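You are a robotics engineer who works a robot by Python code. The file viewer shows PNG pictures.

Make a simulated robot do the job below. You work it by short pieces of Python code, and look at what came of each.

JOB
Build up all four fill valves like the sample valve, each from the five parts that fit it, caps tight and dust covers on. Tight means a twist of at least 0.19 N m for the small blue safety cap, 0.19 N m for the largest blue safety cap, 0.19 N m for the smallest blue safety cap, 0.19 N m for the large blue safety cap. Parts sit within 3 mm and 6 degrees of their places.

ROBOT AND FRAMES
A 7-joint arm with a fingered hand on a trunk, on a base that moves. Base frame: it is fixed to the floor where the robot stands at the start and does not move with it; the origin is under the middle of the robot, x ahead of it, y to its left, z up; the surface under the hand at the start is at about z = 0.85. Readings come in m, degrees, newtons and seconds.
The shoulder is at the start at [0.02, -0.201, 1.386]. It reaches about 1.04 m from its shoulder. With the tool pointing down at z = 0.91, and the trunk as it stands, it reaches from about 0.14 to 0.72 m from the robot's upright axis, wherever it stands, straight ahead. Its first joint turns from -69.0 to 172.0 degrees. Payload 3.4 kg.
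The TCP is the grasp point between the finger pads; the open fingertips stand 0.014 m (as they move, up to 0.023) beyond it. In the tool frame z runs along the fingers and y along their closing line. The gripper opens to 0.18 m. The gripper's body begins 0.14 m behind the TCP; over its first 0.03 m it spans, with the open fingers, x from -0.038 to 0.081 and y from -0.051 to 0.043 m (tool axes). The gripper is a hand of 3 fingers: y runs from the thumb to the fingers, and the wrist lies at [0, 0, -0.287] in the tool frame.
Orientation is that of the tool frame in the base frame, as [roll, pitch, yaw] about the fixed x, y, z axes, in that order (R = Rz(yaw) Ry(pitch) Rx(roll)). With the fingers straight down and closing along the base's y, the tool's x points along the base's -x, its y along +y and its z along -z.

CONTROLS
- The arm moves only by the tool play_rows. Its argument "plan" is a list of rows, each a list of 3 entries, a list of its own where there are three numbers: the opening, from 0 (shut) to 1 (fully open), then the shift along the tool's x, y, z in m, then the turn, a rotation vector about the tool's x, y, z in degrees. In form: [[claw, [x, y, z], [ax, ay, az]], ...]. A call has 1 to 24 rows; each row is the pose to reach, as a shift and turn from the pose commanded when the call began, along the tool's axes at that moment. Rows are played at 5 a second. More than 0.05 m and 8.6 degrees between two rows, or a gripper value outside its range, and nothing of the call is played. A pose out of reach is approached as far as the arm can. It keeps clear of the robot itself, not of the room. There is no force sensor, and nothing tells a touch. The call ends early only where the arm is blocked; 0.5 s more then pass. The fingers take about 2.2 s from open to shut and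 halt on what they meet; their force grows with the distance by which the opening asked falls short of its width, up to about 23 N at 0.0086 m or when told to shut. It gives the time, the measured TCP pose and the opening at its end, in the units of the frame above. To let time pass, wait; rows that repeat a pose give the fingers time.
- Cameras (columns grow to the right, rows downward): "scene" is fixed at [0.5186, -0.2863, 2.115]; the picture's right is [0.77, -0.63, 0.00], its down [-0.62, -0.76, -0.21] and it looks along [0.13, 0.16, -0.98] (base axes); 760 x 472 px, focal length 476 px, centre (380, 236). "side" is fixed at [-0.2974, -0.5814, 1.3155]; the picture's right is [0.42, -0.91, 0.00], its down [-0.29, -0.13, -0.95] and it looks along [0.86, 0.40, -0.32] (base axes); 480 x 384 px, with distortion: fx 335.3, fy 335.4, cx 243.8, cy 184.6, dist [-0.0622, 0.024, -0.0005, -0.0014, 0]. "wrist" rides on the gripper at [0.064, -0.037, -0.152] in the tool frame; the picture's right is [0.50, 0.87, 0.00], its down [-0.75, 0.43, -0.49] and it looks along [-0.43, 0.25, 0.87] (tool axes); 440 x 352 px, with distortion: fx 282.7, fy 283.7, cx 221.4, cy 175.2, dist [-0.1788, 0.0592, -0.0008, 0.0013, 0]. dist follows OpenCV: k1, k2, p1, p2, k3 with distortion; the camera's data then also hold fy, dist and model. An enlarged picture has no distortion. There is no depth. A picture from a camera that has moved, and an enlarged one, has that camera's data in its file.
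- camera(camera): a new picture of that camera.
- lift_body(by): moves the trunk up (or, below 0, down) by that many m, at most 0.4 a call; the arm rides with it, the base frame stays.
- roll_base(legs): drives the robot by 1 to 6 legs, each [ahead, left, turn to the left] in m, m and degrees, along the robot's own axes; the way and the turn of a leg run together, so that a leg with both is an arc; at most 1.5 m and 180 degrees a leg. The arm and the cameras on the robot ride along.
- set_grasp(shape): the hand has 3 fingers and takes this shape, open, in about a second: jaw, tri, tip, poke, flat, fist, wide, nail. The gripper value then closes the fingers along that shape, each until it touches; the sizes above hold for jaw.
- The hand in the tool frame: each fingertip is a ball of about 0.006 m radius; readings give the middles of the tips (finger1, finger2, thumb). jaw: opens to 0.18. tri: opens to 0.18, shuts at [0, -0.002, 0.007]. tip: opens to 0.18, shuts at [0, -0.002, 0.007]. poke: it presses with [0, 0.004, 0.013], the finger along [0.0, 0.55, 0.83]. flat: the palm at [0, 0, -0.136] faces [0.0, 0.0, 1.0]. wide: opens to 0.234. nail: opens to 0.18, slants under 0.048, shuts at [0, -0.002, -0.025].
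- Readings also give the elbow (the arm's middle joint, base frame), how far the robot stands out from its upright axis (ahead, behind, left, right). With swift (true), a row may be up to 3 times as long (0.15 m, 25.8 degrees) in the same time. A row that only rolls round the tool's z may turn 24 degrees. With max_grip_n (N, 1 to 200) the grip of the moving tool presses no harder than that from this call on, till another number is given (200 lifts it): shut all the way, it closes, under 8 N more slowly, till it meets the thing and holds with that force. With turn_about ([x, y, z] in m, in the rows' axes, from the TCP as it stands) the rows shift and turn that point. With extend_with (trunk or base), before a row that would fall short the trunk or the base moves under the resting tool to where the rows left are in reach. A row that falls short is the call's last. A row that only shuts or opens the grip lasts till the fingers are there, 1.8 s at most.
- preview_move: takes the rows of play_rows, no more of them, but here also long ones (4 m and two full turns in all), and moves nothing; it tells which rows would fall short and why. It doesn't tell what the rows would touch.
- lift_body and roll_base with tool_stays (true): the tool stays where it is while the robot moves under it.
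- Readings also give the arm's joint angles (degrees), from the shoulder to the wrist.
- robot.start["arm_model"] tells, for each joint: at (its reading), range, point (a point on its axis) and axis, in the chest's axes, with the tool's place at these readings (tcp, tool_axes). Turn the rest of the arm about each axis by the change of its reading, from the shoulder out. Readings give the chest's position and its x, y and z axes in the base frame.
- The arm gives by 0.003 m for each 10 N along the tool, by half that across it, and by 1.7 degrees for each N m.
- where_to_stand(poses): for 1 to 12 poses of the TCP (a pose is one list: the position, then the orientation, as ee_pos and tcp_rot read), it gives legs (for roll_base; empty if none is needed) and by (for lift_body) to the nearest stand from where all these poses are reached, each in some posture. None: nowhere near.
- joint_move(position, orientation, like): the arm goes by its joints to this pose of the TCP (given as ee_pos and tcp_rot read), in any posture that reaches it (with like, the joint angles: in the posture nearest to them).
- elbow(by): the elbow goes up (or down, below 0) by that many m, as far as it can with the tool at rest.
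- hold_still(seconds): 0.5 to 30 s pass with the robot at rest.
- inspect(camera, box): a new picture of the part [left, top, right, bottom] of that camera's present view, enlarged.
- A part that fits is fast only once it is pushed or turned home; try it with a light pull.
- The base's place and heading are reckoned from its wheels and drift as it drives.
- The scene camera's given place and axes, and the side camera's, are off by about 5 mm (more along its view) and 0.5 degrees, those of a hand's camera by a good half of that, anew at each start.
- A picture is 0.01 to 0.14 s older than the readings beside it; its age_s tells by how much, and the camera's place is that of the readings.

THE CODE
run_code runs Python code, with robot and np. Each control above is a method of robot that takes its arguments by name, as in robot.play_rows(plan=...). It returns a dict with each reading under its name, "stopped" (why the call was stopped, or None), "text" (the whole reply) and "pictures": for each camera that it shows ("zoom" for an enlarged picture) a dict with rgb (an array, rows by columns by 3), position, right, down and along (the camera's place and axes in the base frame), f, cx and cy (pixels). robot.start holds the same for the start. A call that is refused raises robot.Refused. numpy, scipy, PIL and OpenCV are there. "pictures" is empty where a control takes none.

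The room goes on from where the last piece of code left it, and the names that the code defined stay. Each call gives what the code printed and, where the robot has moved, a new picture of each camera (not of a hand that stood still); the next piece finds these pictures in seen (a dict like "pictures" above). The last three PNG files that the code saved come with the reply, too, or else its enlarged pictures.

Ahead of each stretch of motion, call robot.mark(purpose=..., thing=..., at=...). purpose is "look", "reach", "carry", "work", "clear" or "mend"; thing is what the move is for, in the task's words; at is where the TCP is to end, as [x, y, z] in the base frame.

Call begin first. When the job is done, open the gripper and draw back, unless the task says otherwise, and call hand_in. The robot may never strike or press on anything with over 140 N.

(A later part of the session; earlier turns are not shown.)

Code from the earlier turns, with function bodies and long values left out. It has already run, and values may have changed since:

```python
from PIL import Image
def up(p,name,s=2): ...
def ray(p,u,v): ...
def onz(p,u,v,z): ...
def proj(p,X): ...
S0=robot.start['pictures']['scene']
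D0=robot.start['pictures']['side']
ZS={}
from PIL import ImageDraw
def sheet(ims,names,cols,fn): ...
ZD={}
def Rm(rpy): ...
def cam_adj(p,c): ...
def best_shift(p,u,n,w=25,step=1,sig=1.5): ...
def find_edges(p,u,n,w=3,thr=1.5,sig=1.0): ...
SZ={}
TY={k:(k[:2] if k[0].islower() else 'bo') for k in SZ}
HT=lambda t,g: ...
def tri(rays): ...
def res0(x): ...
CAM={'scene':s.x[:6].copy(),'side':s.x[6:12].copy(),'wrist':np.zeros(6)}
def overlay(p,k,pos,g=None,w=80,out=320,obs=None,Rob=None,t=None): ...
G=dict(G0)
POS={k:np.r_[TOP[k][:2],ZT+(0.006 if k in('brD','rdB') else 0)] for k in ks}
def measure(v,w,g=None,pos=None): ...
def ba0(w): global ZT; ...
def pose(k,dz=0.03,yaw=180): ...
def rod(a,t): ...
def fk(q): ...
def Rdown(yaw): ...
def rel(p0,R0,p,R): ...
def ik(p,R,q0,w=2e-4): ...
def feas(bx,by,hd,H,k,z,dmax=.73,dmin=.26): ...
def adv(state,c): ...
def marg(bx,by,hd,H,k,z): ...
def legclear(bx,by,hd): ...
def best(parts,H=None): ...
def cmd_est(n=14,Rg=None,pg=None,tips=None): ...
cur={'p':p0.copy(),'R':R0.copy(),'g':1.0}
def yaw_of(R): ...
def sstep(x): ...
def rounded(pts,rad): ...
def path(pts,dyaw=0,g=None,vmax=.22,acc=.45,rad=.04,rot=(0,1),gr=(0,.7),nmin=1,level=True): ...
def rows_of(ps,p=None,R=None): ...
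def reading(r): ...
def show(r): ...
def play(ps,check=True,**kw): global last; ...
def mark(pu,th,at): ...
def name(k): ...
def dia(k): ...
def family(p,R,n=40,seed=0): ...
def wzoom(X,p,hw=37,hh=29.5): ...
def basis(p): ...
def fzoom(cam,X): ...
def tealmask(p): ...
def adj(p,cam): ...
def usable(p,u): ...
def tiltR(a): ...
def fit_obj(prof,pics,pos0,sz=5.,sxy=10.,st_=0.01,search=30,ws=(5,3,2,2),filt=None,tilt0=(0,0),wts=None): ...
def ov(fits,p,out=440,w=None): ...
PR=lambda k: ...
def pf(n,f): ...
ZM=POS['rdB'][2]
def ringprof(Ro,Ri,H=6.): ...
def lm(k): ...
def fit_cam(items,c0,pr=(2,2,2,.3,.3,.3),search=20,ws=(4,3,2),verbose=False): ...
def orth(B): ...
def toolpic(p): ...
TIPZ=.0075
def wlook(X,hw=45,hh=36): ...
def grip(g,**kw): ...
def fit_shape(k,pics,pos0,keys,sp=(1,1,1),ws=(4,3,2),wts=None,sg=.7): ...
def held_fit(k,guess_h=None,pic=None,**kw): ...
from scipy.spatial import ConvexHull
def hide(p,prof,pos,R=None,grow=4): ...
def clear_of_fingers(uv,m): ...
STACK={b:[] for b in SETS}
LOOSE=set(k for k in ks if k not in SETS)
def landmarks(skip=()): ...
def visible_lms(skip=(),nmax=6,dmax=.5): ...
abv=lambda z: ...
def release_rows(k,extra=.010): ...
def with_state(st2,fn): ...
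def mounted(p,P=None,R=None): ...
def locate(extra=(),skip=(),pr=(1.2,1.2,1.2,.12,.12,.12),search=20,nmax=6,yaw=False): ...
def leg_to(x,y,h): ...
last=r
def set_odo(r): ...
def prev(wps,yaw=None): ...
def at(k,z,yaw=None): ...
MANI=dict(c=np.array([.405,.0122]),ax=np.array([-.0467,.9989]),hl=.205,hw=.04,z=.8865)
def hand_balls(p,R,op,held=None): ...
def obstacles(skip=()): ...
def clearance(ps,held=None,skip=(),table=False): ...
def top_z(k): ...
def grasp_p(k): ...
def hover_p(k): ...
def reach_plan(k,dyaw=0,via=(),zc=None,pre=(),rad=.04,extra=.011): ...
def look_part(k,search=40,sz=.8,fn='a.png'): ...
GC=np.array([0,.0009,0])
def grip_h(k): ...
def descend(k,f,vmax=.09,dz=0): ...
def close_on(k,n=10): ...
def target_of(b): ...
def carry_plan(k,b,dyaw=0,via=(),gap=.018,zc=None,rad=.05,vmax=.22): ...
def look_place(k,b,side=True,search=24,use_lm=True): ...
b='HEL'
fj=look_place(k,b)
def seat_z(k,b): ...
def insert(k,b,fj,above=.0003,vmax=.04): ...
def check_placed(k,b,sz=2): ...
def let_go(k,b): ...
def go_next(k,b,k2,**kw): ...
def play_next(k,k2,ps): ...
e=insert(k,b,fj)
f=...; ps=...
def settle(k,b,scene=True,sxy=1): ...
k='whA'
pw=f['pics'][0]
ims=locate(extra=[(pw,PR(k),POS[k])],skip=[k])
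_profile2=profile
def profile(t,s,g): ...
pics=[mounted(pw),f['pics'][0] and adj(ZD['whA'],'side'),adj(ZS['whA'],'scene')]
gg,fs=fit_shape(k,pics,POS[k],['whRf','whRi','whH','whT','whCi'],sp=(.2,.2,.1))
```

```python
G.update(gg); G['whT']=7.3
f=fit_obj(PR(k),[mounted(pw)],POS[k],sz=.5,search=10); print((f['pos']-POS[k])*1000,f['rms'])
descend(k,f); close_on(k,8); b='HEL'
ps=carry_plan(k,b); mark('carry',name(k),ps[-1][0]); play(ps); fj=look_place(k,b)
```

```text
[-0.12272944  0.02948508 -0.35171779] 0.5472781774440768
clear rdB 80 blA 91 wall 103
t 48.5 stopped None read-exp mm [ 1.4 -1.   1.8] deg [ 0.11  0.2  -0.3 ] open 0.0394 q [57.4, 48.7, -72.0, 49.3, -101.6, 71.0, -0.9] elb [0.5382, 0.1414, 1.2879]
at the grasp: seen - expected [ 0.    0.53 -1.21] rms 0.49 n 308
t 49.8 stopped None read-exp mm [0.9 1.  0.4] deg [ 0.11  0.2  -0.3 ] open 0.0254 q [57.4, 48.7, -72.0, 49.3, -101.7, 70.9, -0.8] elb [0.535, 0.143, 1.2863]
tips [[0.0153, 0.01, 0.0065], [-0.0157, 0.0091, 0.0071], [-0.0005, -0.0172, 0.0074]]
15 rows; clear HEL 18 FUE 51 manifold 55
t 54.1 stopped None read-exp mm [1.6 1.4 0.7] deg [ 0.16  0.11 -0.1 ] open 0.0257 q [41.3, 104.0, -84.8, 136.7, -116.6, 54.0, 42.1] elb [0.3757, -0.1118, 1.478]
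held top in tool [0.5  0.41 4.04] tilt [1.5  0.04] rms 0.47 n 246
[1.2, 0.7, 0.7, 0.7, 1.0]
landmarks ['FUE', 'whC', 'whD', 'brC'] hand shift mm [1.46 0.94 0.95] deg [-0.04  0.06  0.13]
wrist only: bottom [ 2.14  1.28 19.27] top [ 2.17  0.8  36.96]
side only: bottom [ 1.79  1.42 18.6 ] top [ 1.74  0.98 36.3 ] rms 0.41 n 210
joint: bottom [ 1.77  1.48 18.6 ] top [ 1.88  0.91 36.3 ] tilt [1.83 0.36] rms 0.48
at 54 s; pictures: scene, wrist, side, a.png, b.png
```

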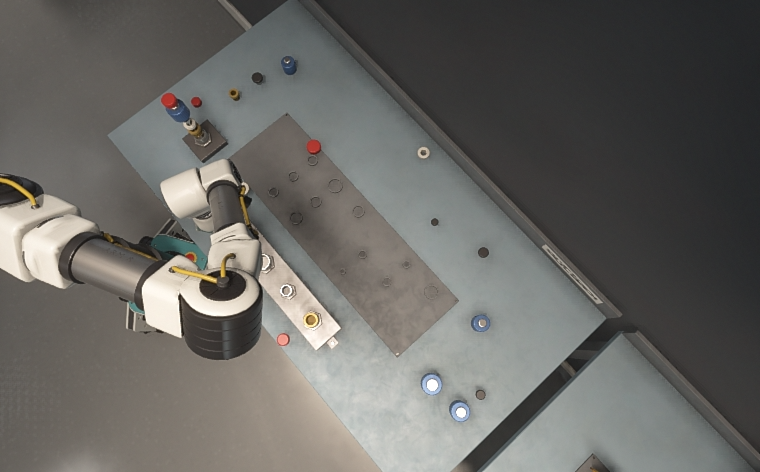

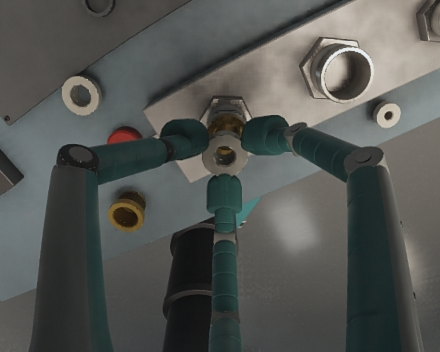

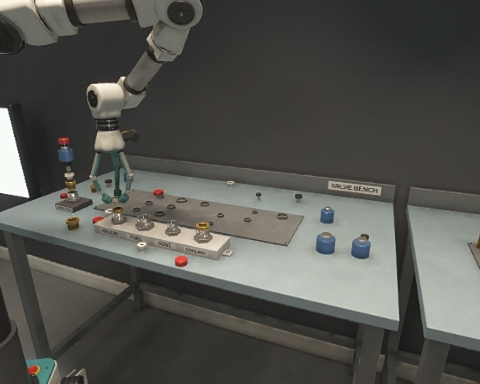

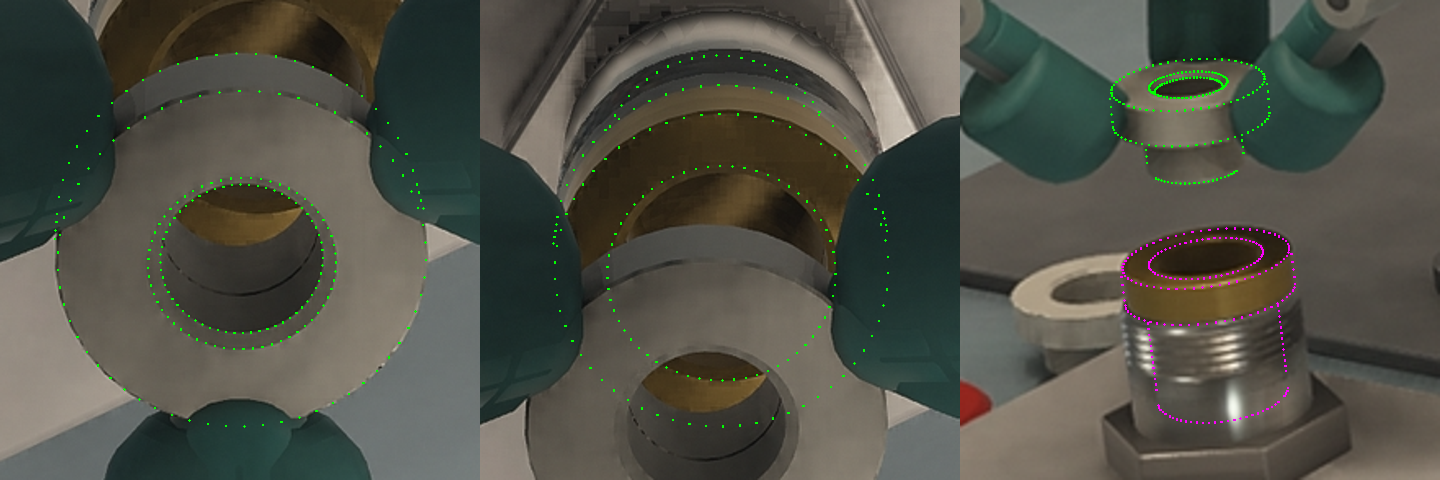

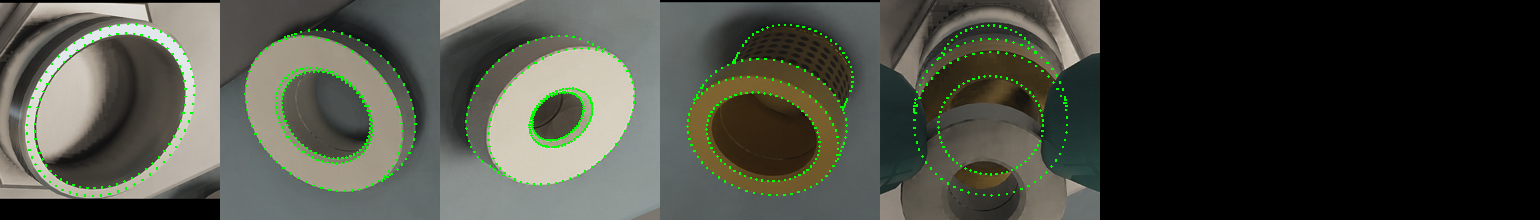

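```python
def PR(k):
    P,c,l=profile(TY[k],SZ[k],G)
    if TY[k] in('br','wh','bk') and any(k in s for s in STACK.values()):
        c=[i for i in c if abs(i)>=4]; l=[x for x in l if x[0]>=4]
    return P,c,l
e=insert(k,b,fj,above=.0006)
if abs(e[2])<2:
    ps=go_next(k,b,'brA',via=[(.60,.32)]); play_next(k,'brA',ps); f=look_part('brA'); settle(k,b)
```

```text
insert by [ -1.8   -1.31 -28.2 ]
t 55.9 stopped None read-exp mm [ 0.2 -0.2 -0.4] deg [ 0.14 -0.02 -0.2 ] open 0.0259 q [39.6, 100.6, -87.1, 134.3, -121.1, 52.1, 45.0] elb [0.3904, -0.1023, 1.4567]
in place, side view: off seat mm [-0.15  0.15  0.78] rms 0.38 n 175
15 rows; clear brA 19 FUE 28 manifold 29 | own stack HEL 3 brA 19 FUE 28
t 57.1 stopped None read-exp mm [ 0.1 -0.2  0.8] deg [ 0.22  0.03 -0.2 ] open 0.0396 q [39.6, 100.5, -87.1, 134.3, -121.2, 52.1, 45.1] elb [0.3916, -0.1034, 1.4583]
t 61.2 stopped None read-exp mm [-0.4 -0.4  0.3] deg [ 0.11  0.2  -0.1 ] open 0.0401 q [58.8, 42.6, -75.4, 79.8, -111.3, 79.1, 36.3] elb [0.5366, 0.1788, 1.2779]
brA seen - mapped mm [1.24 1.15 0.35] rms 0.32 n 258
whA sits: top - body axis mm [-0.13  0.13] top z 931.45 dz 0.95 tilt [ 0.1 -0.1] rms 0.58
at 61 s; pictures: scene, wrist, side, a.png, c.png
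```

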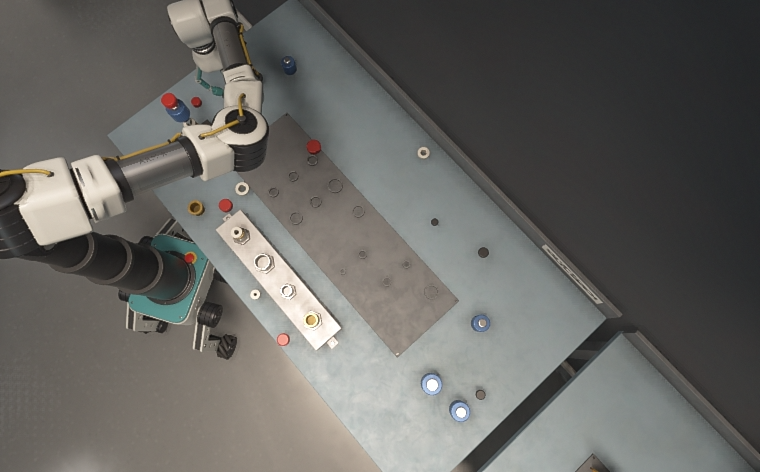

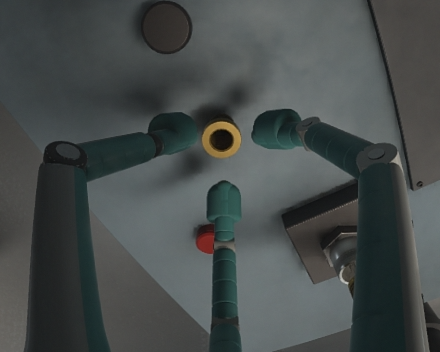

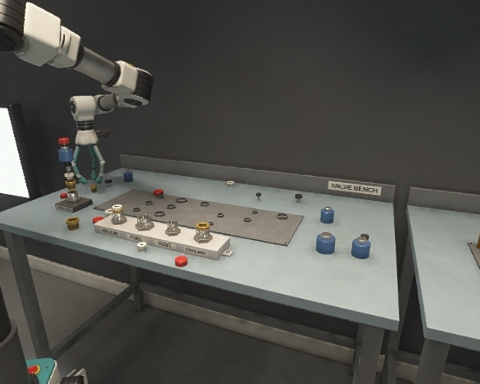

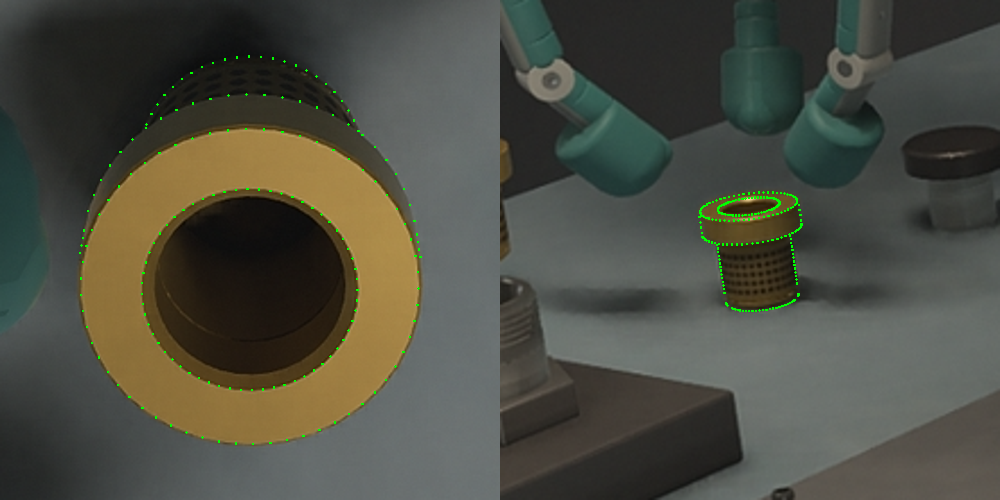

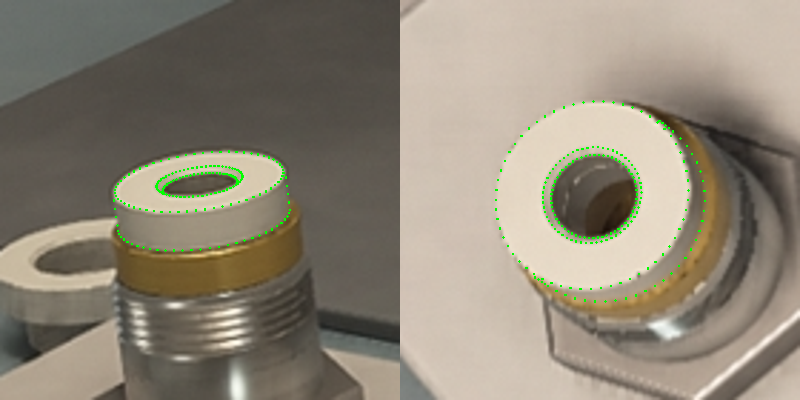

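```python
def seat_z(k,b): return {'br':.9234,'wh':.9314,'bk':.9396}[TY[k]]-HT(TY[k],G)
k='brA'; descend(k,f); close_on(k,8); b='VEN'
ps=carry_plan(k,b,via=[(.61,.36)]); mark('carry',name(k),ps[-1][0]); play(ps); fj=look_place(k,b)
```

```text
clear bkA 24 rdA 49 samplebase 59
t 62.3 stopped None read-exp mm [0.4 1.5 1.2] deg [ 0.05  0.28 -0.1 ] open 0.0401 q [57.2, 41.1, -75.8, 76.7, -112.1, 76.8, 35.0] elb [0.5327, 0.1885, 1.2697]
at the grasp: seen - expected [ 0.29 -0.12 -0.51] rms 0.37 n 265
t 63.8 stopped None read-exp mm [0.5 1.5 0.8] deg [ 0.11  0.2  -0.3 ] open 0.0258 q [57.2, 41.1, -75.8, 76.7, -112.1, 76.7, 35.0] elb [0.5327, 0.1885, 1.2697]
tips [[0.0141, 0.0087, 0.0072], [-0.0167, 0.0094, 0.0063], [0.0011, -0.0176, 0.0069]]
18 rows; clear VEN 18 bkA 28 FUE 35
t 68.9 stopped None read-exp mm [ 0.4  1.4 -0.7] deg [ 0.25  0.17 -0.3 ] open 0.0245 q [43.0, 125.5, -105.6, 119.1, -89.9, 29.7, -10.6] elb [0.2633, -0.1318, 1.5665]
held top in tool [-0.57 -0.01  4.33] tilt [0.05 0.51] rms 0.60 n 218
[0.6, 1.0, 0.7, 0.9]
landmarks ['brD', 'r5', 'rdC'] hand shift mm [-0.29  1.37 -0.05] deg [-0.03 -0.05  0.03]
wrist only: bottom [-0.12  2.37 17.71] top [ 0.13  2.36 48.4 ]
side only: bottom [ 1.02  2.41 17.63] top [ 0.4   2.13 48.32] rms 0.46 n 190
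joint: bottom [ 0.27  2.07 17.76] top [ 0.15  2.33 48.45] tilt [-0.49 -0.22] rms 0.58
at 69 s; pictures: scene, wrist, side, a.png, b.png
```

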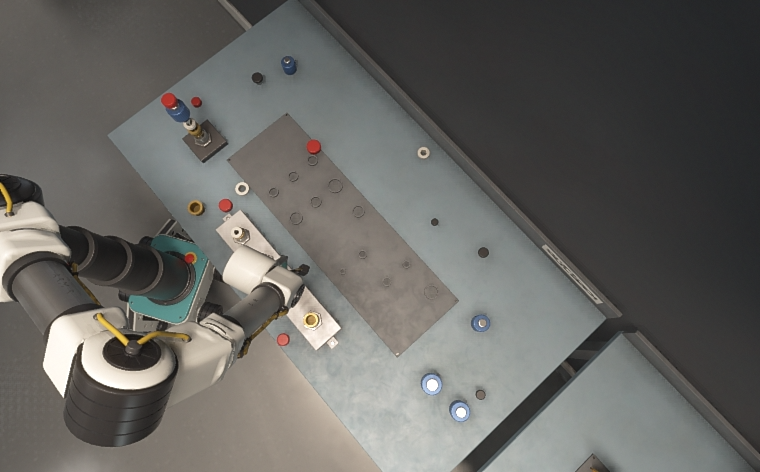

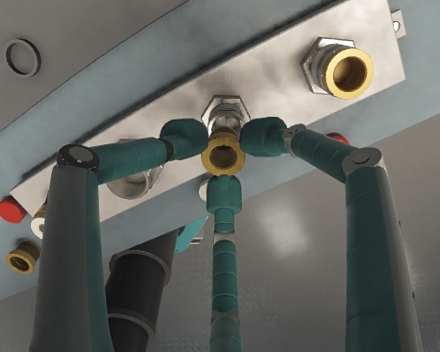

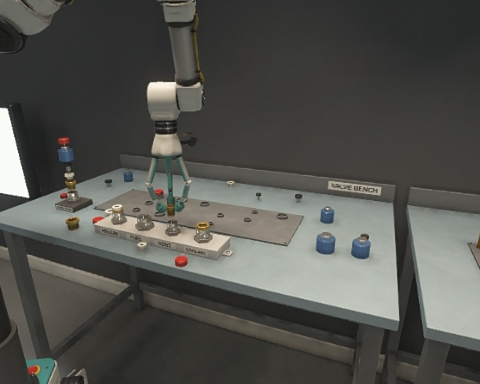

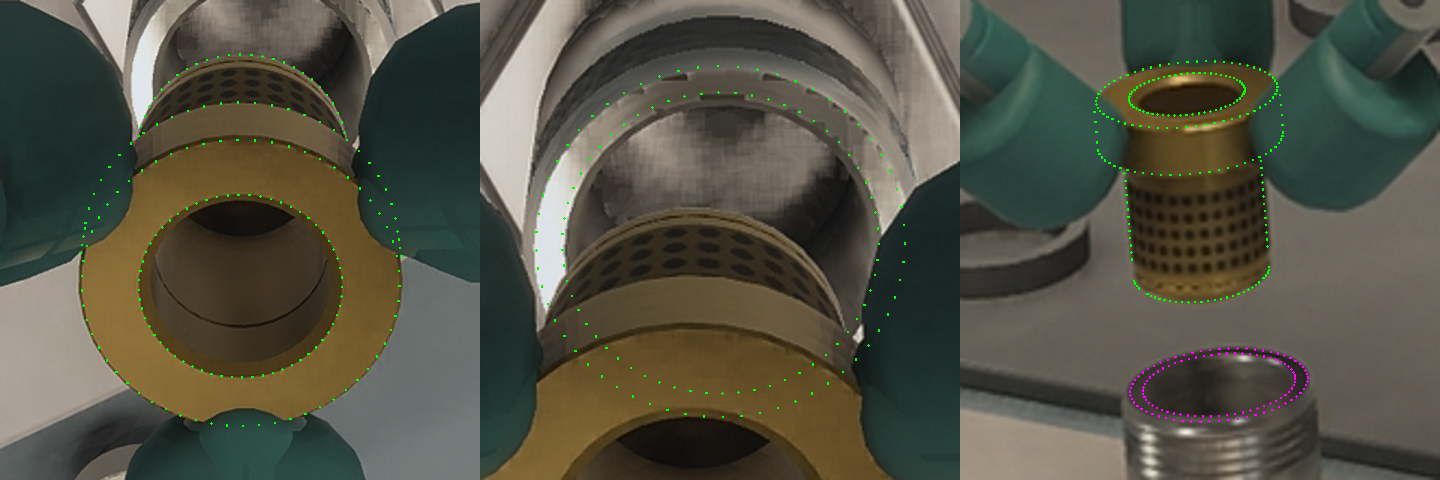

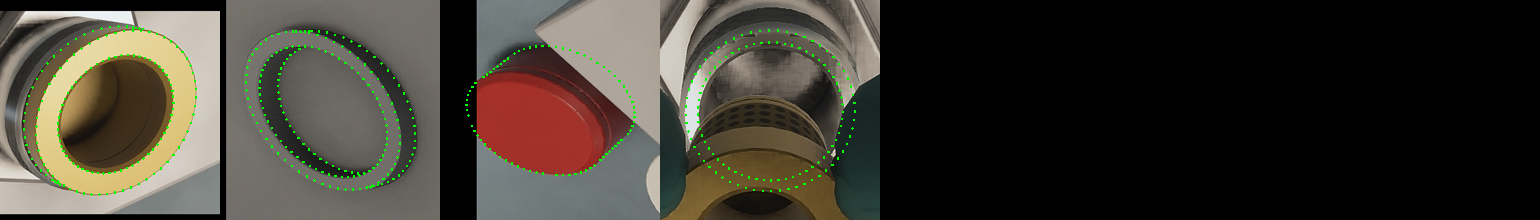

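```python
ims=[]; PZ_={}
for nm,uv in (('A',(216,228)),('B',(241,210)),('C',(340,331)),('D',(318,349))):
    X=onz(cam_adj(S0,CAM['scene']),*uv,.8855); z=adj(fzoom('scene',X),'scene'); PZ_[nm]=(z,proj(z,X)[0].astype(int))
    c=PZ_[nm][1]; ims.append(Image.fromarray(z['rgb']).crop((c[0]-60,c[1]-60,c[0]+60,c[1]+60)).resize((360,360),Image.BICUBIC))
for nm,uv in (('A',(94,224)),('D',(217,249))):
    X=onz(cam_adj(D0,CAM['side']),*uv,.8855); z=adj(fzoom('side',X),'side'); PZ_['s'+nm]=(z,proj(z,X)[0].astype(int))
    c=PZ_['s'+nm][1]; ims.append(Image.fromarray(z['rgb']).crop((c[0]-60,c[1]-60,c[0]+60,c[1]+60)).resize((360,360),Image.BICUBIC))
sheet(ims,list(PZ_),3,'a.png')
```

```text
at 69 s; pictures: a.png
```

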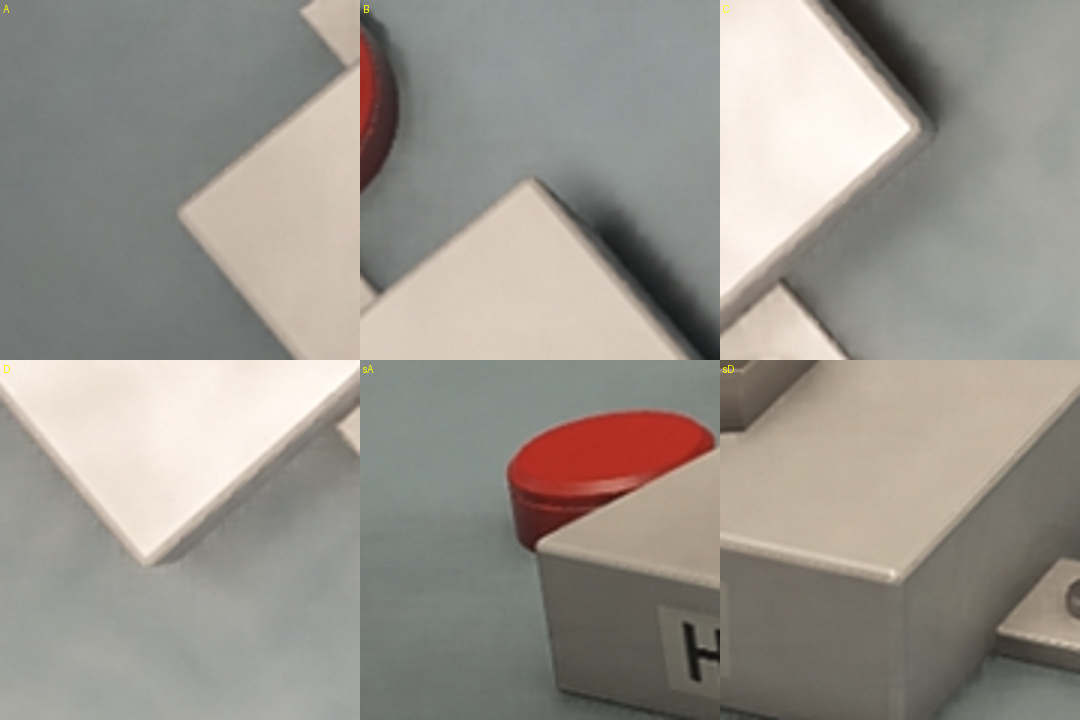

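```python
def pr_(nm,x,y): z,c=PZ_[nm]; return ray(z,c[0]-60+(x%360)/3,c[1]-60+(y%360)/3)
A_,e1=tri([pr_('A',177,213),pr_('sA',536,542)]); D_,e2=tri([pr_('D',146,567),pr_('sD',897,577)]); print(A_,D_,e1,e2)
zt=(A_[2]+D_[2])/2
def hit(r,z): return r[0]+r[1]*(z-r[0][2])/r[1][2]
B_=hit(pr_('B',534,176),zt); C_=hit(pr_('C',924,128),zt); print(B_,C_)
ax=(A_+B_-C_-D_)[:2]; MANI.update(c=(A_+B_+C_+D_)[:2]/4,ax=ax/np.linalg.norm(ax),hl=np.linalg.norm(ax)/4,hw=(np.linalg.norm((A_-B_)[:2])+np.linalg.norm((C_-D_)[:2]))/4,z=zt); print(MANI)
def best_yaw(k,extra=.011,rng=range(-60,61,10),y0=None):
    y0=yaw_of(cur['R']) if y0 is None else y0
    for dy in rng:
        R=Rdown(y0+dy); gp=grasp_p(k)-R@GC; g=(dia(k)+extra)/.18
        print(dy,with_state(dict(p=gp+[0,0,.04],R=R,g=g),lambda:clearance([(gp+[0,0,z],R,g) for z in(.03,.02,.01,0)],skip=[k]))[1],end=' | ')
    print()
best_yaw('whD',.011,[0,10,20,28,35]); best_yaw('whD',.007,[20,28,35])
for k_ in ('brC','whC','bkA'): print(k_); best_yaw(k_,rng=range(-60,61,15))
```

```text
[0.35326633 0.21881706 0.87904048] [ 0.37300907 -0.19850957  0.87871592] [np.float64(0.00013218805763114363), np.float64(0.00013218805763101117)] [np.float64(0.00015059236778245766), np.float64(0.00015059236778243784)]
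[0.43721759 0.22284664 0.8788782 ] [ 0.4567122  -0.19471627  0.8788782 ]
{'c': array([0.4050513 , 0.01210946]), 'ax': array([-0.04694524,  0.99889746]), 'hl': np.float64(0.2089527639713464), 'hw': np.float64(0.04195923674254435), 'z': np.float64(0.8788782044909901)}
0 manifold -14 FUE -1 VEN 43 | 10 manifold -14 FUE 2 VEN 36 | 20 manifold -9 FUE 9 VEN 28 | 28 manifold -5 FUE 16 VEN 21 | 35 manifold -9 VEN 17 FUE 22 | 
20 manifold -8 FUE 10 VEN 29 | 28 manifold -4 FUE 16 VEN 23 | 35 manifold -8 VEN 19 FUE 22 | 
brC
-60 rdC 8 manifold 50 whC 56 | -45 rdC 12 manifold 48 whC 54 | -30 rdC 20 manifold 37 whC 58 | -15 manifold 29 rdC 30 whC 66 | 0 manifold 26 rdC 33 HEL 67 | 15 rdC 23 manifold 28 HEL 63 | 30 rdC 15 manifold 33 HEL 68 | 45 rdC 9 manifold 41 whC 62 | 60 rdC 9 manifold 51 whC 57 | 
whC
-60 rdC 3 manifold 11 r2 18 | -45 manifold 4 rdC 14 r2 28 | -30 manifold 7 rdC 26 r2 39 | -15 rdC 16 manifold 17 r2 44 | 0 rdC 5 manifold 29 r2 32 | 15 rdC -4 r2 22 manifold 41 | 30 rdC -6 r2 16 manifold 35 | 45 rdC -5 r2 15 manifold 23 | 60 rdC 2 manifold 12 r2 20 | 
bkA
-60 blA 18 samplebase 118 sample 138 | -45 blA 16 samplebase 125 rdA 140 | -30 blA 21 rdA 131 samplebase 135 | -15 blA 32 rdA 124 samplebase 138 | 0 blA 43 rdA 120 samplebase 129 | 15 blA 49 rdA 119 samplebase 120 | 30 blA 38 samplebase 115 rdA 124 | 45 blA 27 samplebase 114 rdA 130 | 60 blA 19 samplebase 117 sample 138 |
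at 69 s; pictures: none, as the robot has not moved
```

```python
BULB=dict(al=39,off=5.6,L=19,e=6.3,R=12)
def bulb_pts(r0,a,B=None,dense=False):
    B=B or BULB; al=np.radians(B['al'])
    e=np.array([np.cos(np.radians(a)),np.sin(np.radians(a)),0]); z=np.array([0,0,1.]); t=np.cross(z,e)
    ax=-e*np.sin(al)+z*np.cos(al); nb=e*np.cos(al)+z*np.sin(al); c=e*r0*1000+z*TIPZ*1000
    prof=[(B['R']*np.cos(u),B['e']*np.sin(u)) for u in np.linspace(0,np.pi/2,7)]+[(B['R'],-s) for s in np.linspace(3,B['L']-2,4)]+[(B['R']-.6,-B['L']+.6),(B['R']-2,-B['L'])]
    th=np.linspace(0,2*np.pi,25)[:-1]
    P=np.array([c+nb*B['off']+ax*s+r*(np.cos(u)*nb+np.sin(u)*t) for r,s in prof for u in th])
    ball=np.array([c+6*np.array([np.cos(u)*np.cos(v),np.sin(u)*np.cos(v),np.sin(v)]) for u in th[::2] for v in np.linspace(-1.3,1.5,7)])
    return np.r_[P,ball]/1000
zd=adj(fzoom('side',cur['p']+[0,0,-.01]),'side')
im=Image.fromarray(zd['rgb']).resize((1920,1536),Image.BICUBIC); d=ImageDraw.Draw(im)
for a in (30,150,270):
    u=proj(zd,bulb_pts(.0181,a)@(cur['dR']@cur['R']).T+cur['p']+cur['R']@[-.0005,0,0])*4; h=u[ConvexHull(u).vertices]
    d.line([tuple(x) for x in np.r_[h,h[:1]]],fill=(255,0,0))
im.crop((520,450,1420,1050)).save('a.png')
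zm=adj(fzoom('scene',np.array([.497,.29,.855])),'scene'); up(zm,'b.png',2)
```

```text
at 69 s; pictures: a.png, b.png
```

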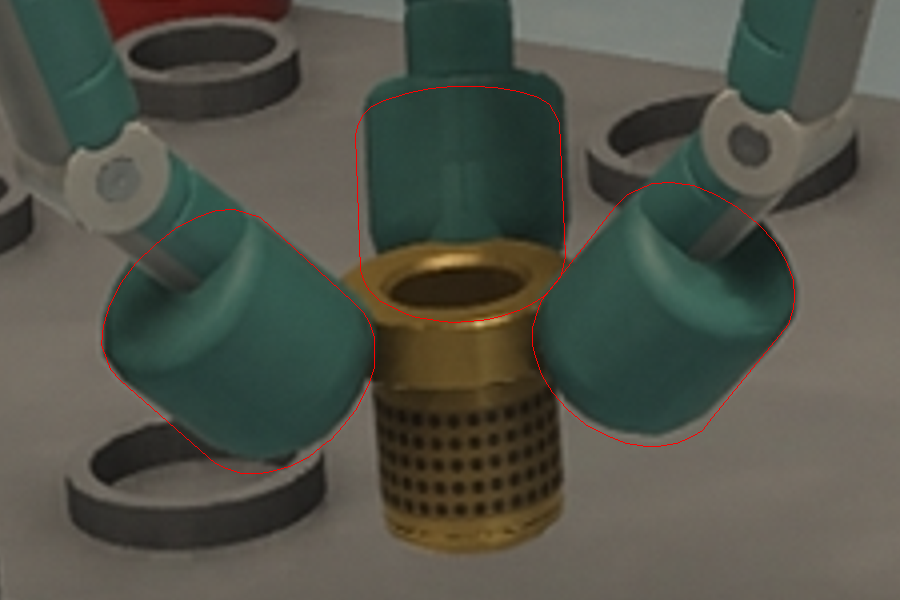

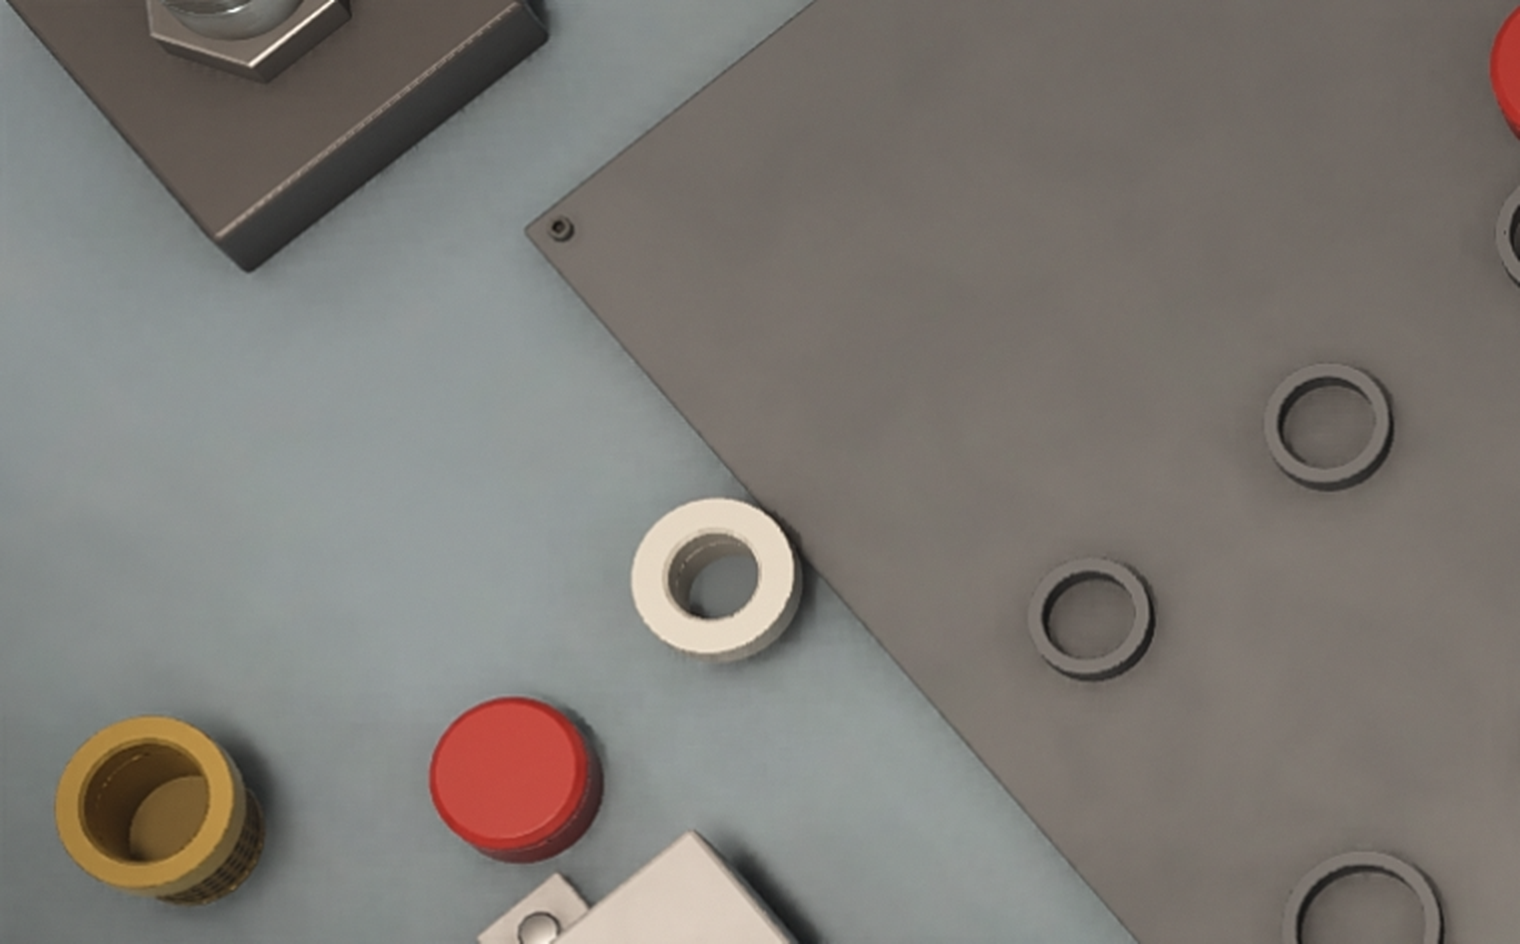

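```python
m1=onz(zm,263,115,ZM); m2=onz(zm,568.5,471.5,ZM); print(m1,m2)
def bulb_pts(r0,a):
    al=np.radians(39); e=np.array([np.cos(np.radians(a)),np.sin(np.radians(a)),0]); z=np.array([0,0,1.]); t=np.cross(z,e)
    ax=-e*np.sin(al)+z*np.cos(al); nb=e*np.cos(al)+z*np.sin(al); c=e*r0*1000+z*TIPZ*1000
    prof=[(12*np.cos(u),-3.5+9*np.sin(u)) for u in np.linspace(0,np.pi/2,9)]+[(12,-s) for s in np.linspace(6,17,4)]+[(11.4,-18.4),(10,-19)]
    th=np.linspace(0,2*np.pi,37)[:-1]
    P=np.array([c+nb*5.6+ax*s+r*(np.cos(u)*nb+np.sin(u)*t) for r,s in prof for u in th])
    ball=np.array([c+6*np.array([np.cos(u)*np.cos(v),np.sin(u)*np.cos(v),np.sin(v)]) for u in th[::2] for v in np.linspace(-1.3,1.5,7)])
    return np.r_[P,ball]/1000
MAT=dict(o=m1[:2],u=(m2-m1)[:2]/np.linalg.norm((m2-m1)[:2]),L=.666,W=.199)
def fine(k,yaw,extra=.011,off=(0,0),dz=0):
    R=Rdown(yaw); gp=grasp_p(k)-R@GC+[*off,dz]; r0=(dia(k)+extra)/2+.006
    P=np.concatenate([bulb_pts(r0,a) for a in(30,150,270)])@R.T+gp+R@GC
    def sd(dh,dv): return np.where((dh<0)&(dv<0),np.maximum(dh,dv),np.hypot(np.maximum(dh,0),np.maximum(dv,0))).min()
    D={n:sd(np.hypot(P[:,0]-x,P[:,1]-y)-r,P[:,2]-z) for n,x,y,r,z in obstacles()}
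    q=P[:,:2]-MANI['c']; a=np.abs(q@MANI['ax']); c=np.abs(q@[MANI['ax'][1],-MANI['ax'][0]])
    D['manifold']=sd(np.maximum(a-MANI['hl'],c-MANI['hw']),P[:,2]-MANI['z'])
    D['tab']=sd(np.maximum(a-MANI['hl']-.026,c-.013),P[:,2]-.858)
    q=P[:,:2]-MAT['o']; a=q@MAT['u']; c=q@[-MAT['u'][1],MAT['u'][0]]
    D['mat']=sd(np.maximum(np.abs(a-MAT['L']/2)-MAT['L']/2,np.abs(c-MAT['W']/2)-MAT['W']/2),P[:,2]-ZM)
    D['table']=P[:,2].min()-.8496
    D['splash']=(.9835-.047*P[:,1]-P[:,0]).min()
    return ' '.join('%s %.1f'%(n,v*1000) for n,v in sorted(D.items(),key=lambda x:x[1])[:4])
print('whD',fine('whD',332.7,.007,(-.0028,0)))
for y in range(245,366,15): print('whC',y,fine('whC',y,.009,dz=.001))
k='brA'; b='VEN'
e=insert(k,b,fj,above=.0005)
if abs(e[2])<2:
    ps=go_next(k,b,'whD',dyaw=332.7-yaw_of(cur['R'])%360,extra=.007,zc=.962); play_next(k,'whD',ps); f=look_part('whD'); print(last['fingertips'])
```

```text
[0.48872284 0.37511977 0.85561321] [0.49844553 0.14756878 0.85561321]
whD manifold 2.1 whD 2.2 table 3.4 FUE 24.9
whC 245 mat -1.6 table 4.4 whC 4.6 rdC 5.6
whC 260 mat -1.6 table 4.4 whC 4.6 manifold 7.4
whC 275 mat -1.6 table 4.4 whC 4.6 manifold 8.4
whC 290 mat -1.6 table 4.4 whC 4.6 rdC 16.9
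whC 305 mat -1.6 table 4.4 whC 4.6 rdC 7.2
whC 320 mat -1.6 rdC -0.0 table 4.4 whC 4.6
whC 335 rdC -2.8 mat -1.6 table 4.4 whC 4.6
whC 350 mat -1.6 rdC -0.8 table 4.4 whC 4.6
whC 365 mat -1.6 table 4.4 whC 4.6 rdC 5.6
insert by [ -0.23  -2.15 -40.01]
t 70.8 stopped None read-exp mm [ 2.4 -1.  -0.1] deg [ 0.25  0.17 -0.1 ] open 0.0239 q [42.8, 119.4, -109.2, 115.3, -94.1, 25.7, -5.9] elb [0.2948, -0.1313, 1.5408]
in place, side view: off seat mm [ 0.03  0.03 -0.03] rms 0.88 n 116
7 rows; clear manifold 5 FUE 16 whD 17 | own stack VEN 4 manifold 5 FUE 16
t 71.9 stopped None read-exp mm [ 2.5 -1.  -0.3] deg [ 0.25  0.17 -0.1 ] open 0.038 q [42.8, 119.4, -109.2, 115.3, -94.1, 25.7, -5.9] elb [0.2948, -0.1313, 1.5408]
t 74.2 stopped None read-exp mm [1.9 0.5 1.1] deg [-0.18  0.09 -0.15] open 0.0321 q [48.0, 114.6, -116.7, 126.9, -128.3, 29.9, 2.8] elb [0.3102, -0.1347, 1.5072]
whD seen - mapped mm [-0.66 -0.23  0.63] rms 0.52 n 317
[[0.0193, 0.0115, 0.0064], [-0.0191, 0.0107, 0.0076], [0.0, -0.0231, 0.0064]]
at 74 s; pictures: scene, wrist, side, c.png, a.png
```

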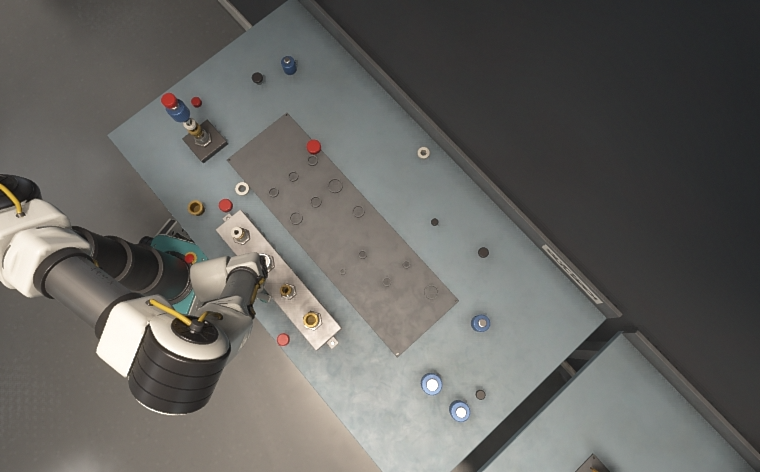

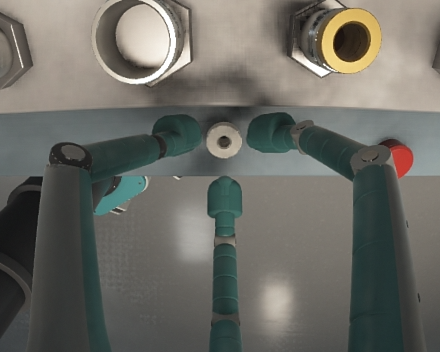

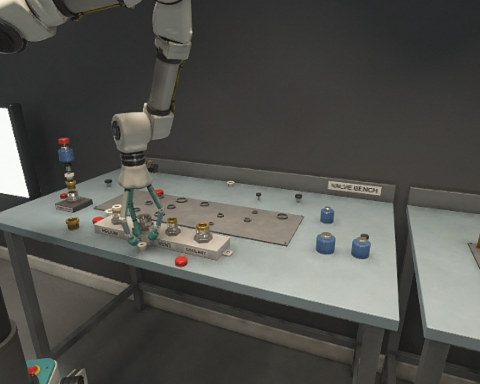

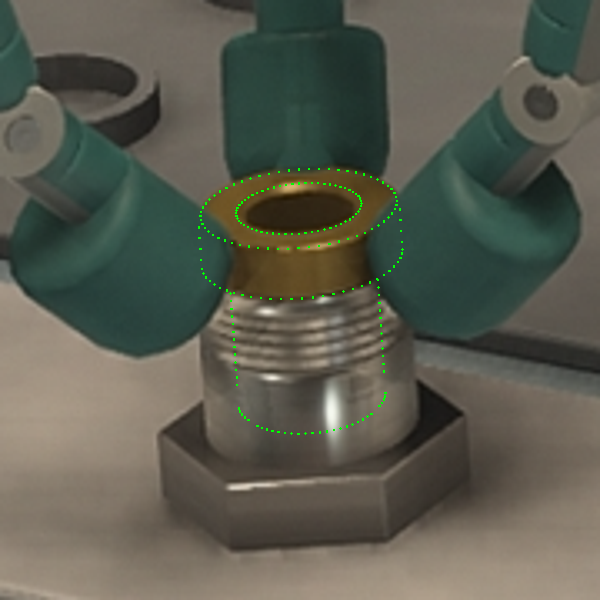

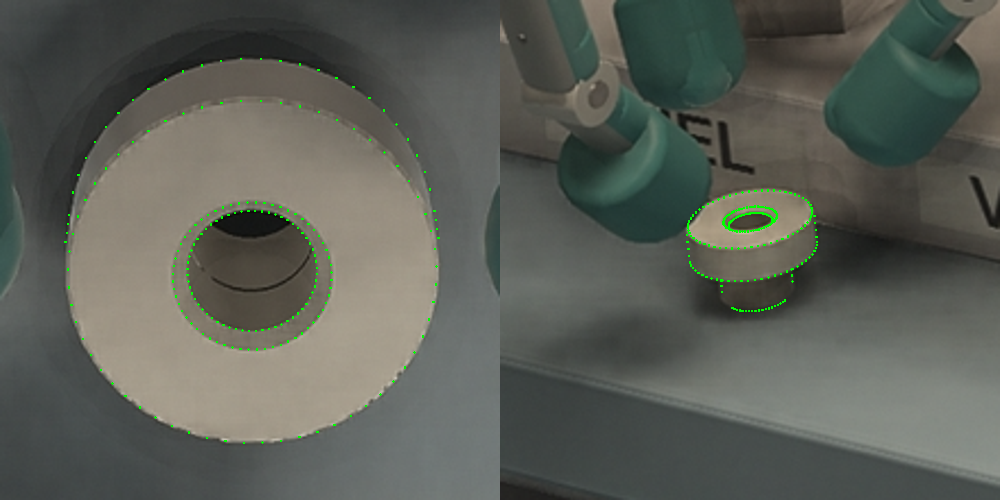

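```python
GC=np.array([-.0002,.0005,0])
k='whD'; pw=f['pics'][0]
ims=locate(extra=[(pw,PR(k),POS[k])],skip=[k,'brA']); sheet(ims,['']*len(ims),7,'b.png')
f=fit_obj(PR(k),[mounted(pw)],POS[k],sz=.4,search=10); print((f['pos']-POS[k])*1000,f['rms'])
fb=fit_obj(PR('brA'),[wlook(np.r_[POS['brA'][:2],top_z('brA')]),adj(fzoom('side',np.r_[POS['brA'][:2],top_z('brA')]),'side')],POS['brA'],sz=1,search=8); print('brA',(fb['pos']-POS['brA'])*1000,fb['rms']); POS['brA']=fb['pos']
def descend(k,f,vmax=.09,dz=0,off=(0,0)):
    cur['p']=cur['p']-(f['pos']-POS[k])
    gp=grasp_p(k)-cur['R']@GC+[*off,dz]
    ps=path([np.r_[gp[:2],cur['p'][2]-.010],gp],rad=.005,vmax=vmax,acc=.22)
    print('clear',fine(k,yaw_of(cur['R']),cur['g']*.18-dia(k),off,dz))
    mark('reach',name(k),gp); play(ps)
    big=60 if TY[k]=='bl' else 45
    pw=wlook(np.r_[POS[k][:2],top_z(k)-.008],big,big*.8)
    f=fit_obj(PR(k),[pw],POS[k],sz=.8,search=16); e=(f['pos']-POS[k])*1000
    print('at the grasp: seen - expected',e.round(2),'rms %.2f n %d'%(f['rms'],f['n']))
    if np.hypot(*e[:2])>2 or abs(e[2])>1.6 or f['rms']>1.1 or f['n']<70:
        ov([f],pw,600).save('a.png'); raise RuntimeError('part not as expected')
    return f
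f=descend(k,f,vmax=.05,off=(-.0025,0))
zd=adj(fzoom('side',POS[k]+[0,0,.015]),'side'); ov([dict(prof=PR(k),pos=POS[k],R=np.eye(3))],zd,700,w=120).save('c.png'); ov([f],f['pics'][0],700,w=200).save('a.png')
```

```text
[0.5, 0.6]
landmarks ['FUE'] hand shift mm [0.94 0.32 0.01] deg [-0.11  0.01  0.05]
[0.21462387 0.01931978 0.49711982] 0.5234165084563035
brA [ 0.2657712  -0.00855109 -0.12602061] 0.5039010940835356
clear manifold 1.8 whD 2.3 table 3.4 FUE 24.6
t 75.5 stopped None read-exp mm [ 0.6 -1.5  1.1] deg [-0.18  0.09 -0.15] open 0.0321 q [51.0, 110.7, -121.4, 124.5, -133.3, 29.4, 8.0] elb [0.3242, -0.1318, 1.4837]
at the grasp: seen - expected [ 0.32  0.55 -0.53] rms 0.57 n 318
at 76 s; pictures: scene, wrist, side, b.png, c.png, a.png
```

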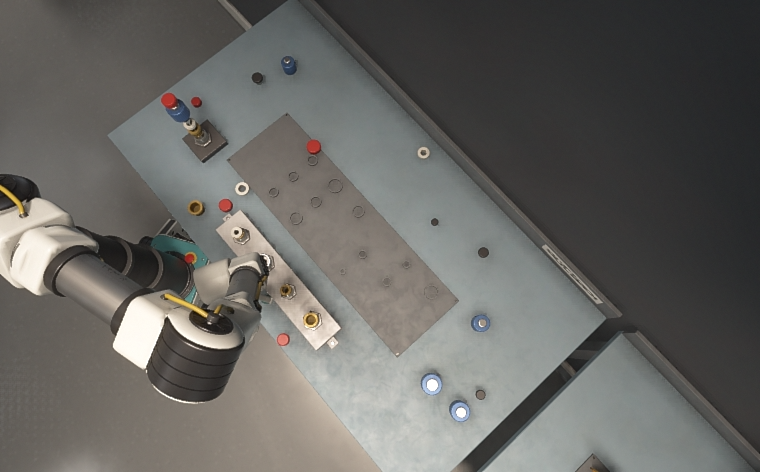

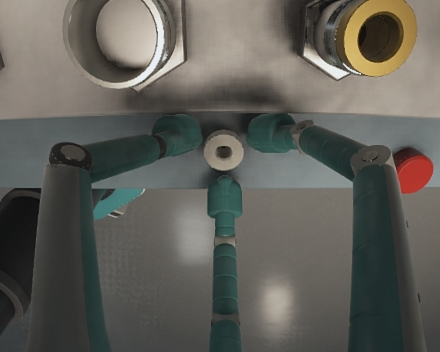

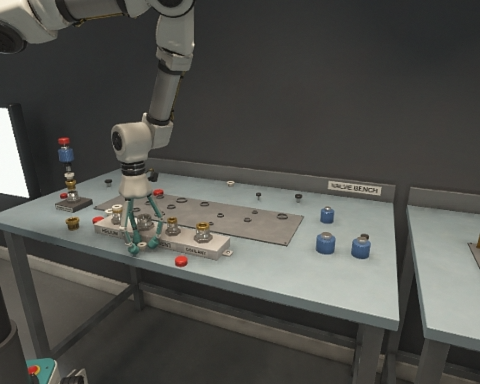

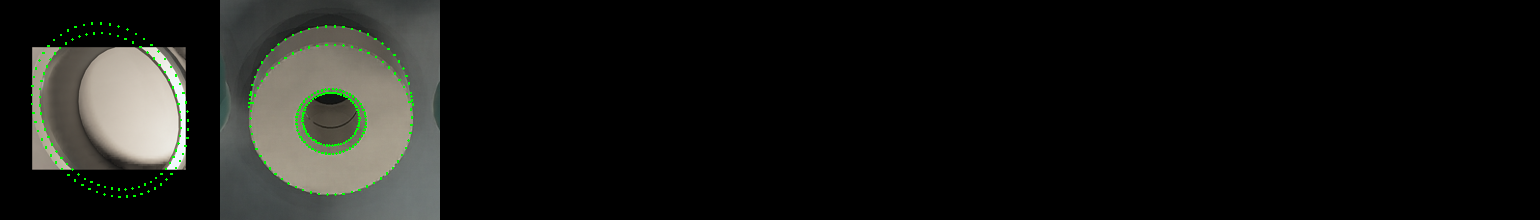

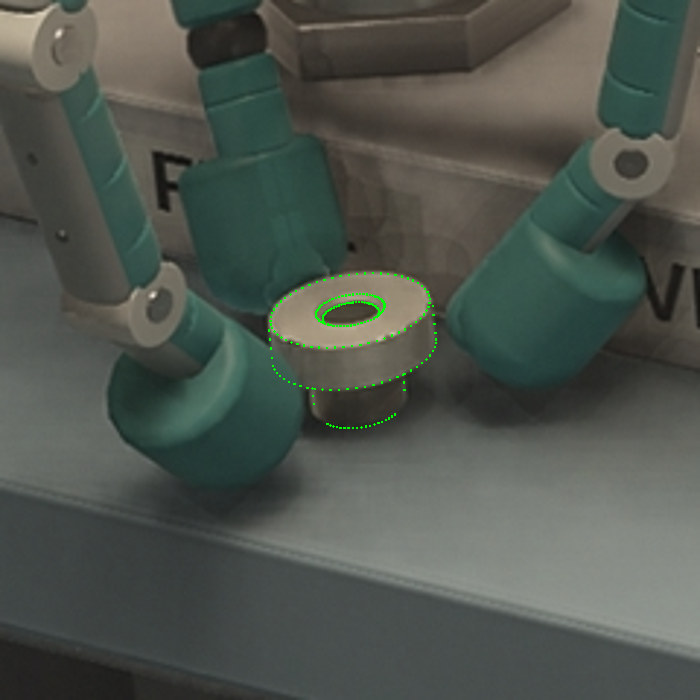

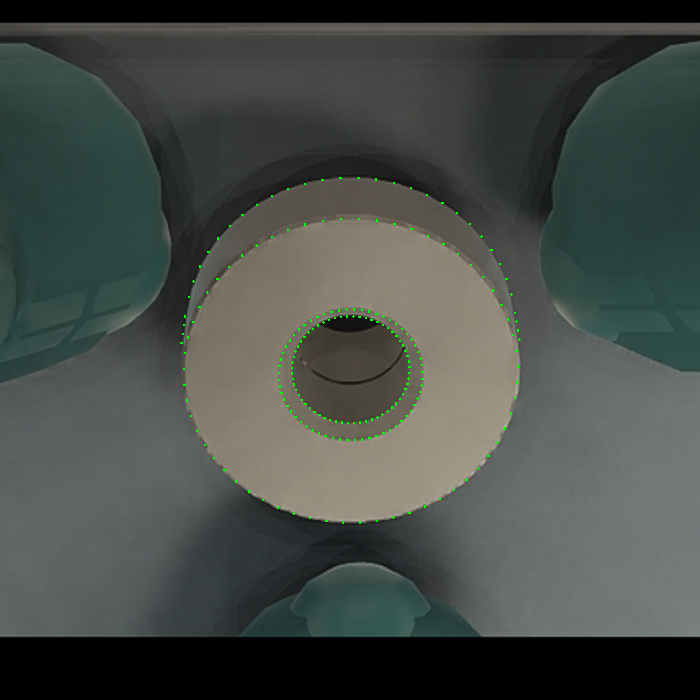

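```python
close_on(k,8); b='VEN'
ps=carry_plan(k,b,rad=.025,dyaw=-20); mark('carry',name(k),ps[-1][0]); play(ps); fj=look_place(k,b)
```

```text
t 76.5 stopped None read-exp mm [ 0.6 -1.7  1. ] deg [-0.18  0.09 -0.15] open 0.0208 q [51.0, 110.7, -121.4, 124.5, -133.3, 29.4, 8.0] elb [0.3242, -0.1318, 1.4837]
tips [[0.0152, 0.0089, 0.0084], [-0.0122, 0.0073, 0.0073], [-0.0004, -0.0175, 0.0067]]
7 rows; clear manifold 1 VEN 18 FUE 21
t 78.4 stopped None read-exp mm [ 2.1 -0.8  1.9] deg [ 0.01  0.28 -0.15] open 0.021 q [38.3, 124.2, -104.2, 118.5, -88.5, 26.3, -18.2] elb [0.28, -0.1248, 1.575]
held top in tool [ 2.43 -1.52  3.48] tilt [1.31 0.43] rms 0.56 n 263
[0.6, 0.9, 0.9]
landmarks ['brD', 'r5'] hand shift mm [-0.36 -0.55  1.33] deg [-0.07  0.03 -0.01]
wrist only: bottom [ 2.69 -0.67 20.22] top [ 2.95 -1.13 37.91]
side only: bottom [ 2.92 -0.54 19.28] top [ 2.78 -0.84 36.98] rms 0.42 n 196
joint: bottom [ 2.47 -0.67 19.41] top [ 2.58 -1.01 37.11] tilt [1.13 0.36] rms 0.54
at 78 s; pictures: scene, wrist, side, a.png, b.png
```

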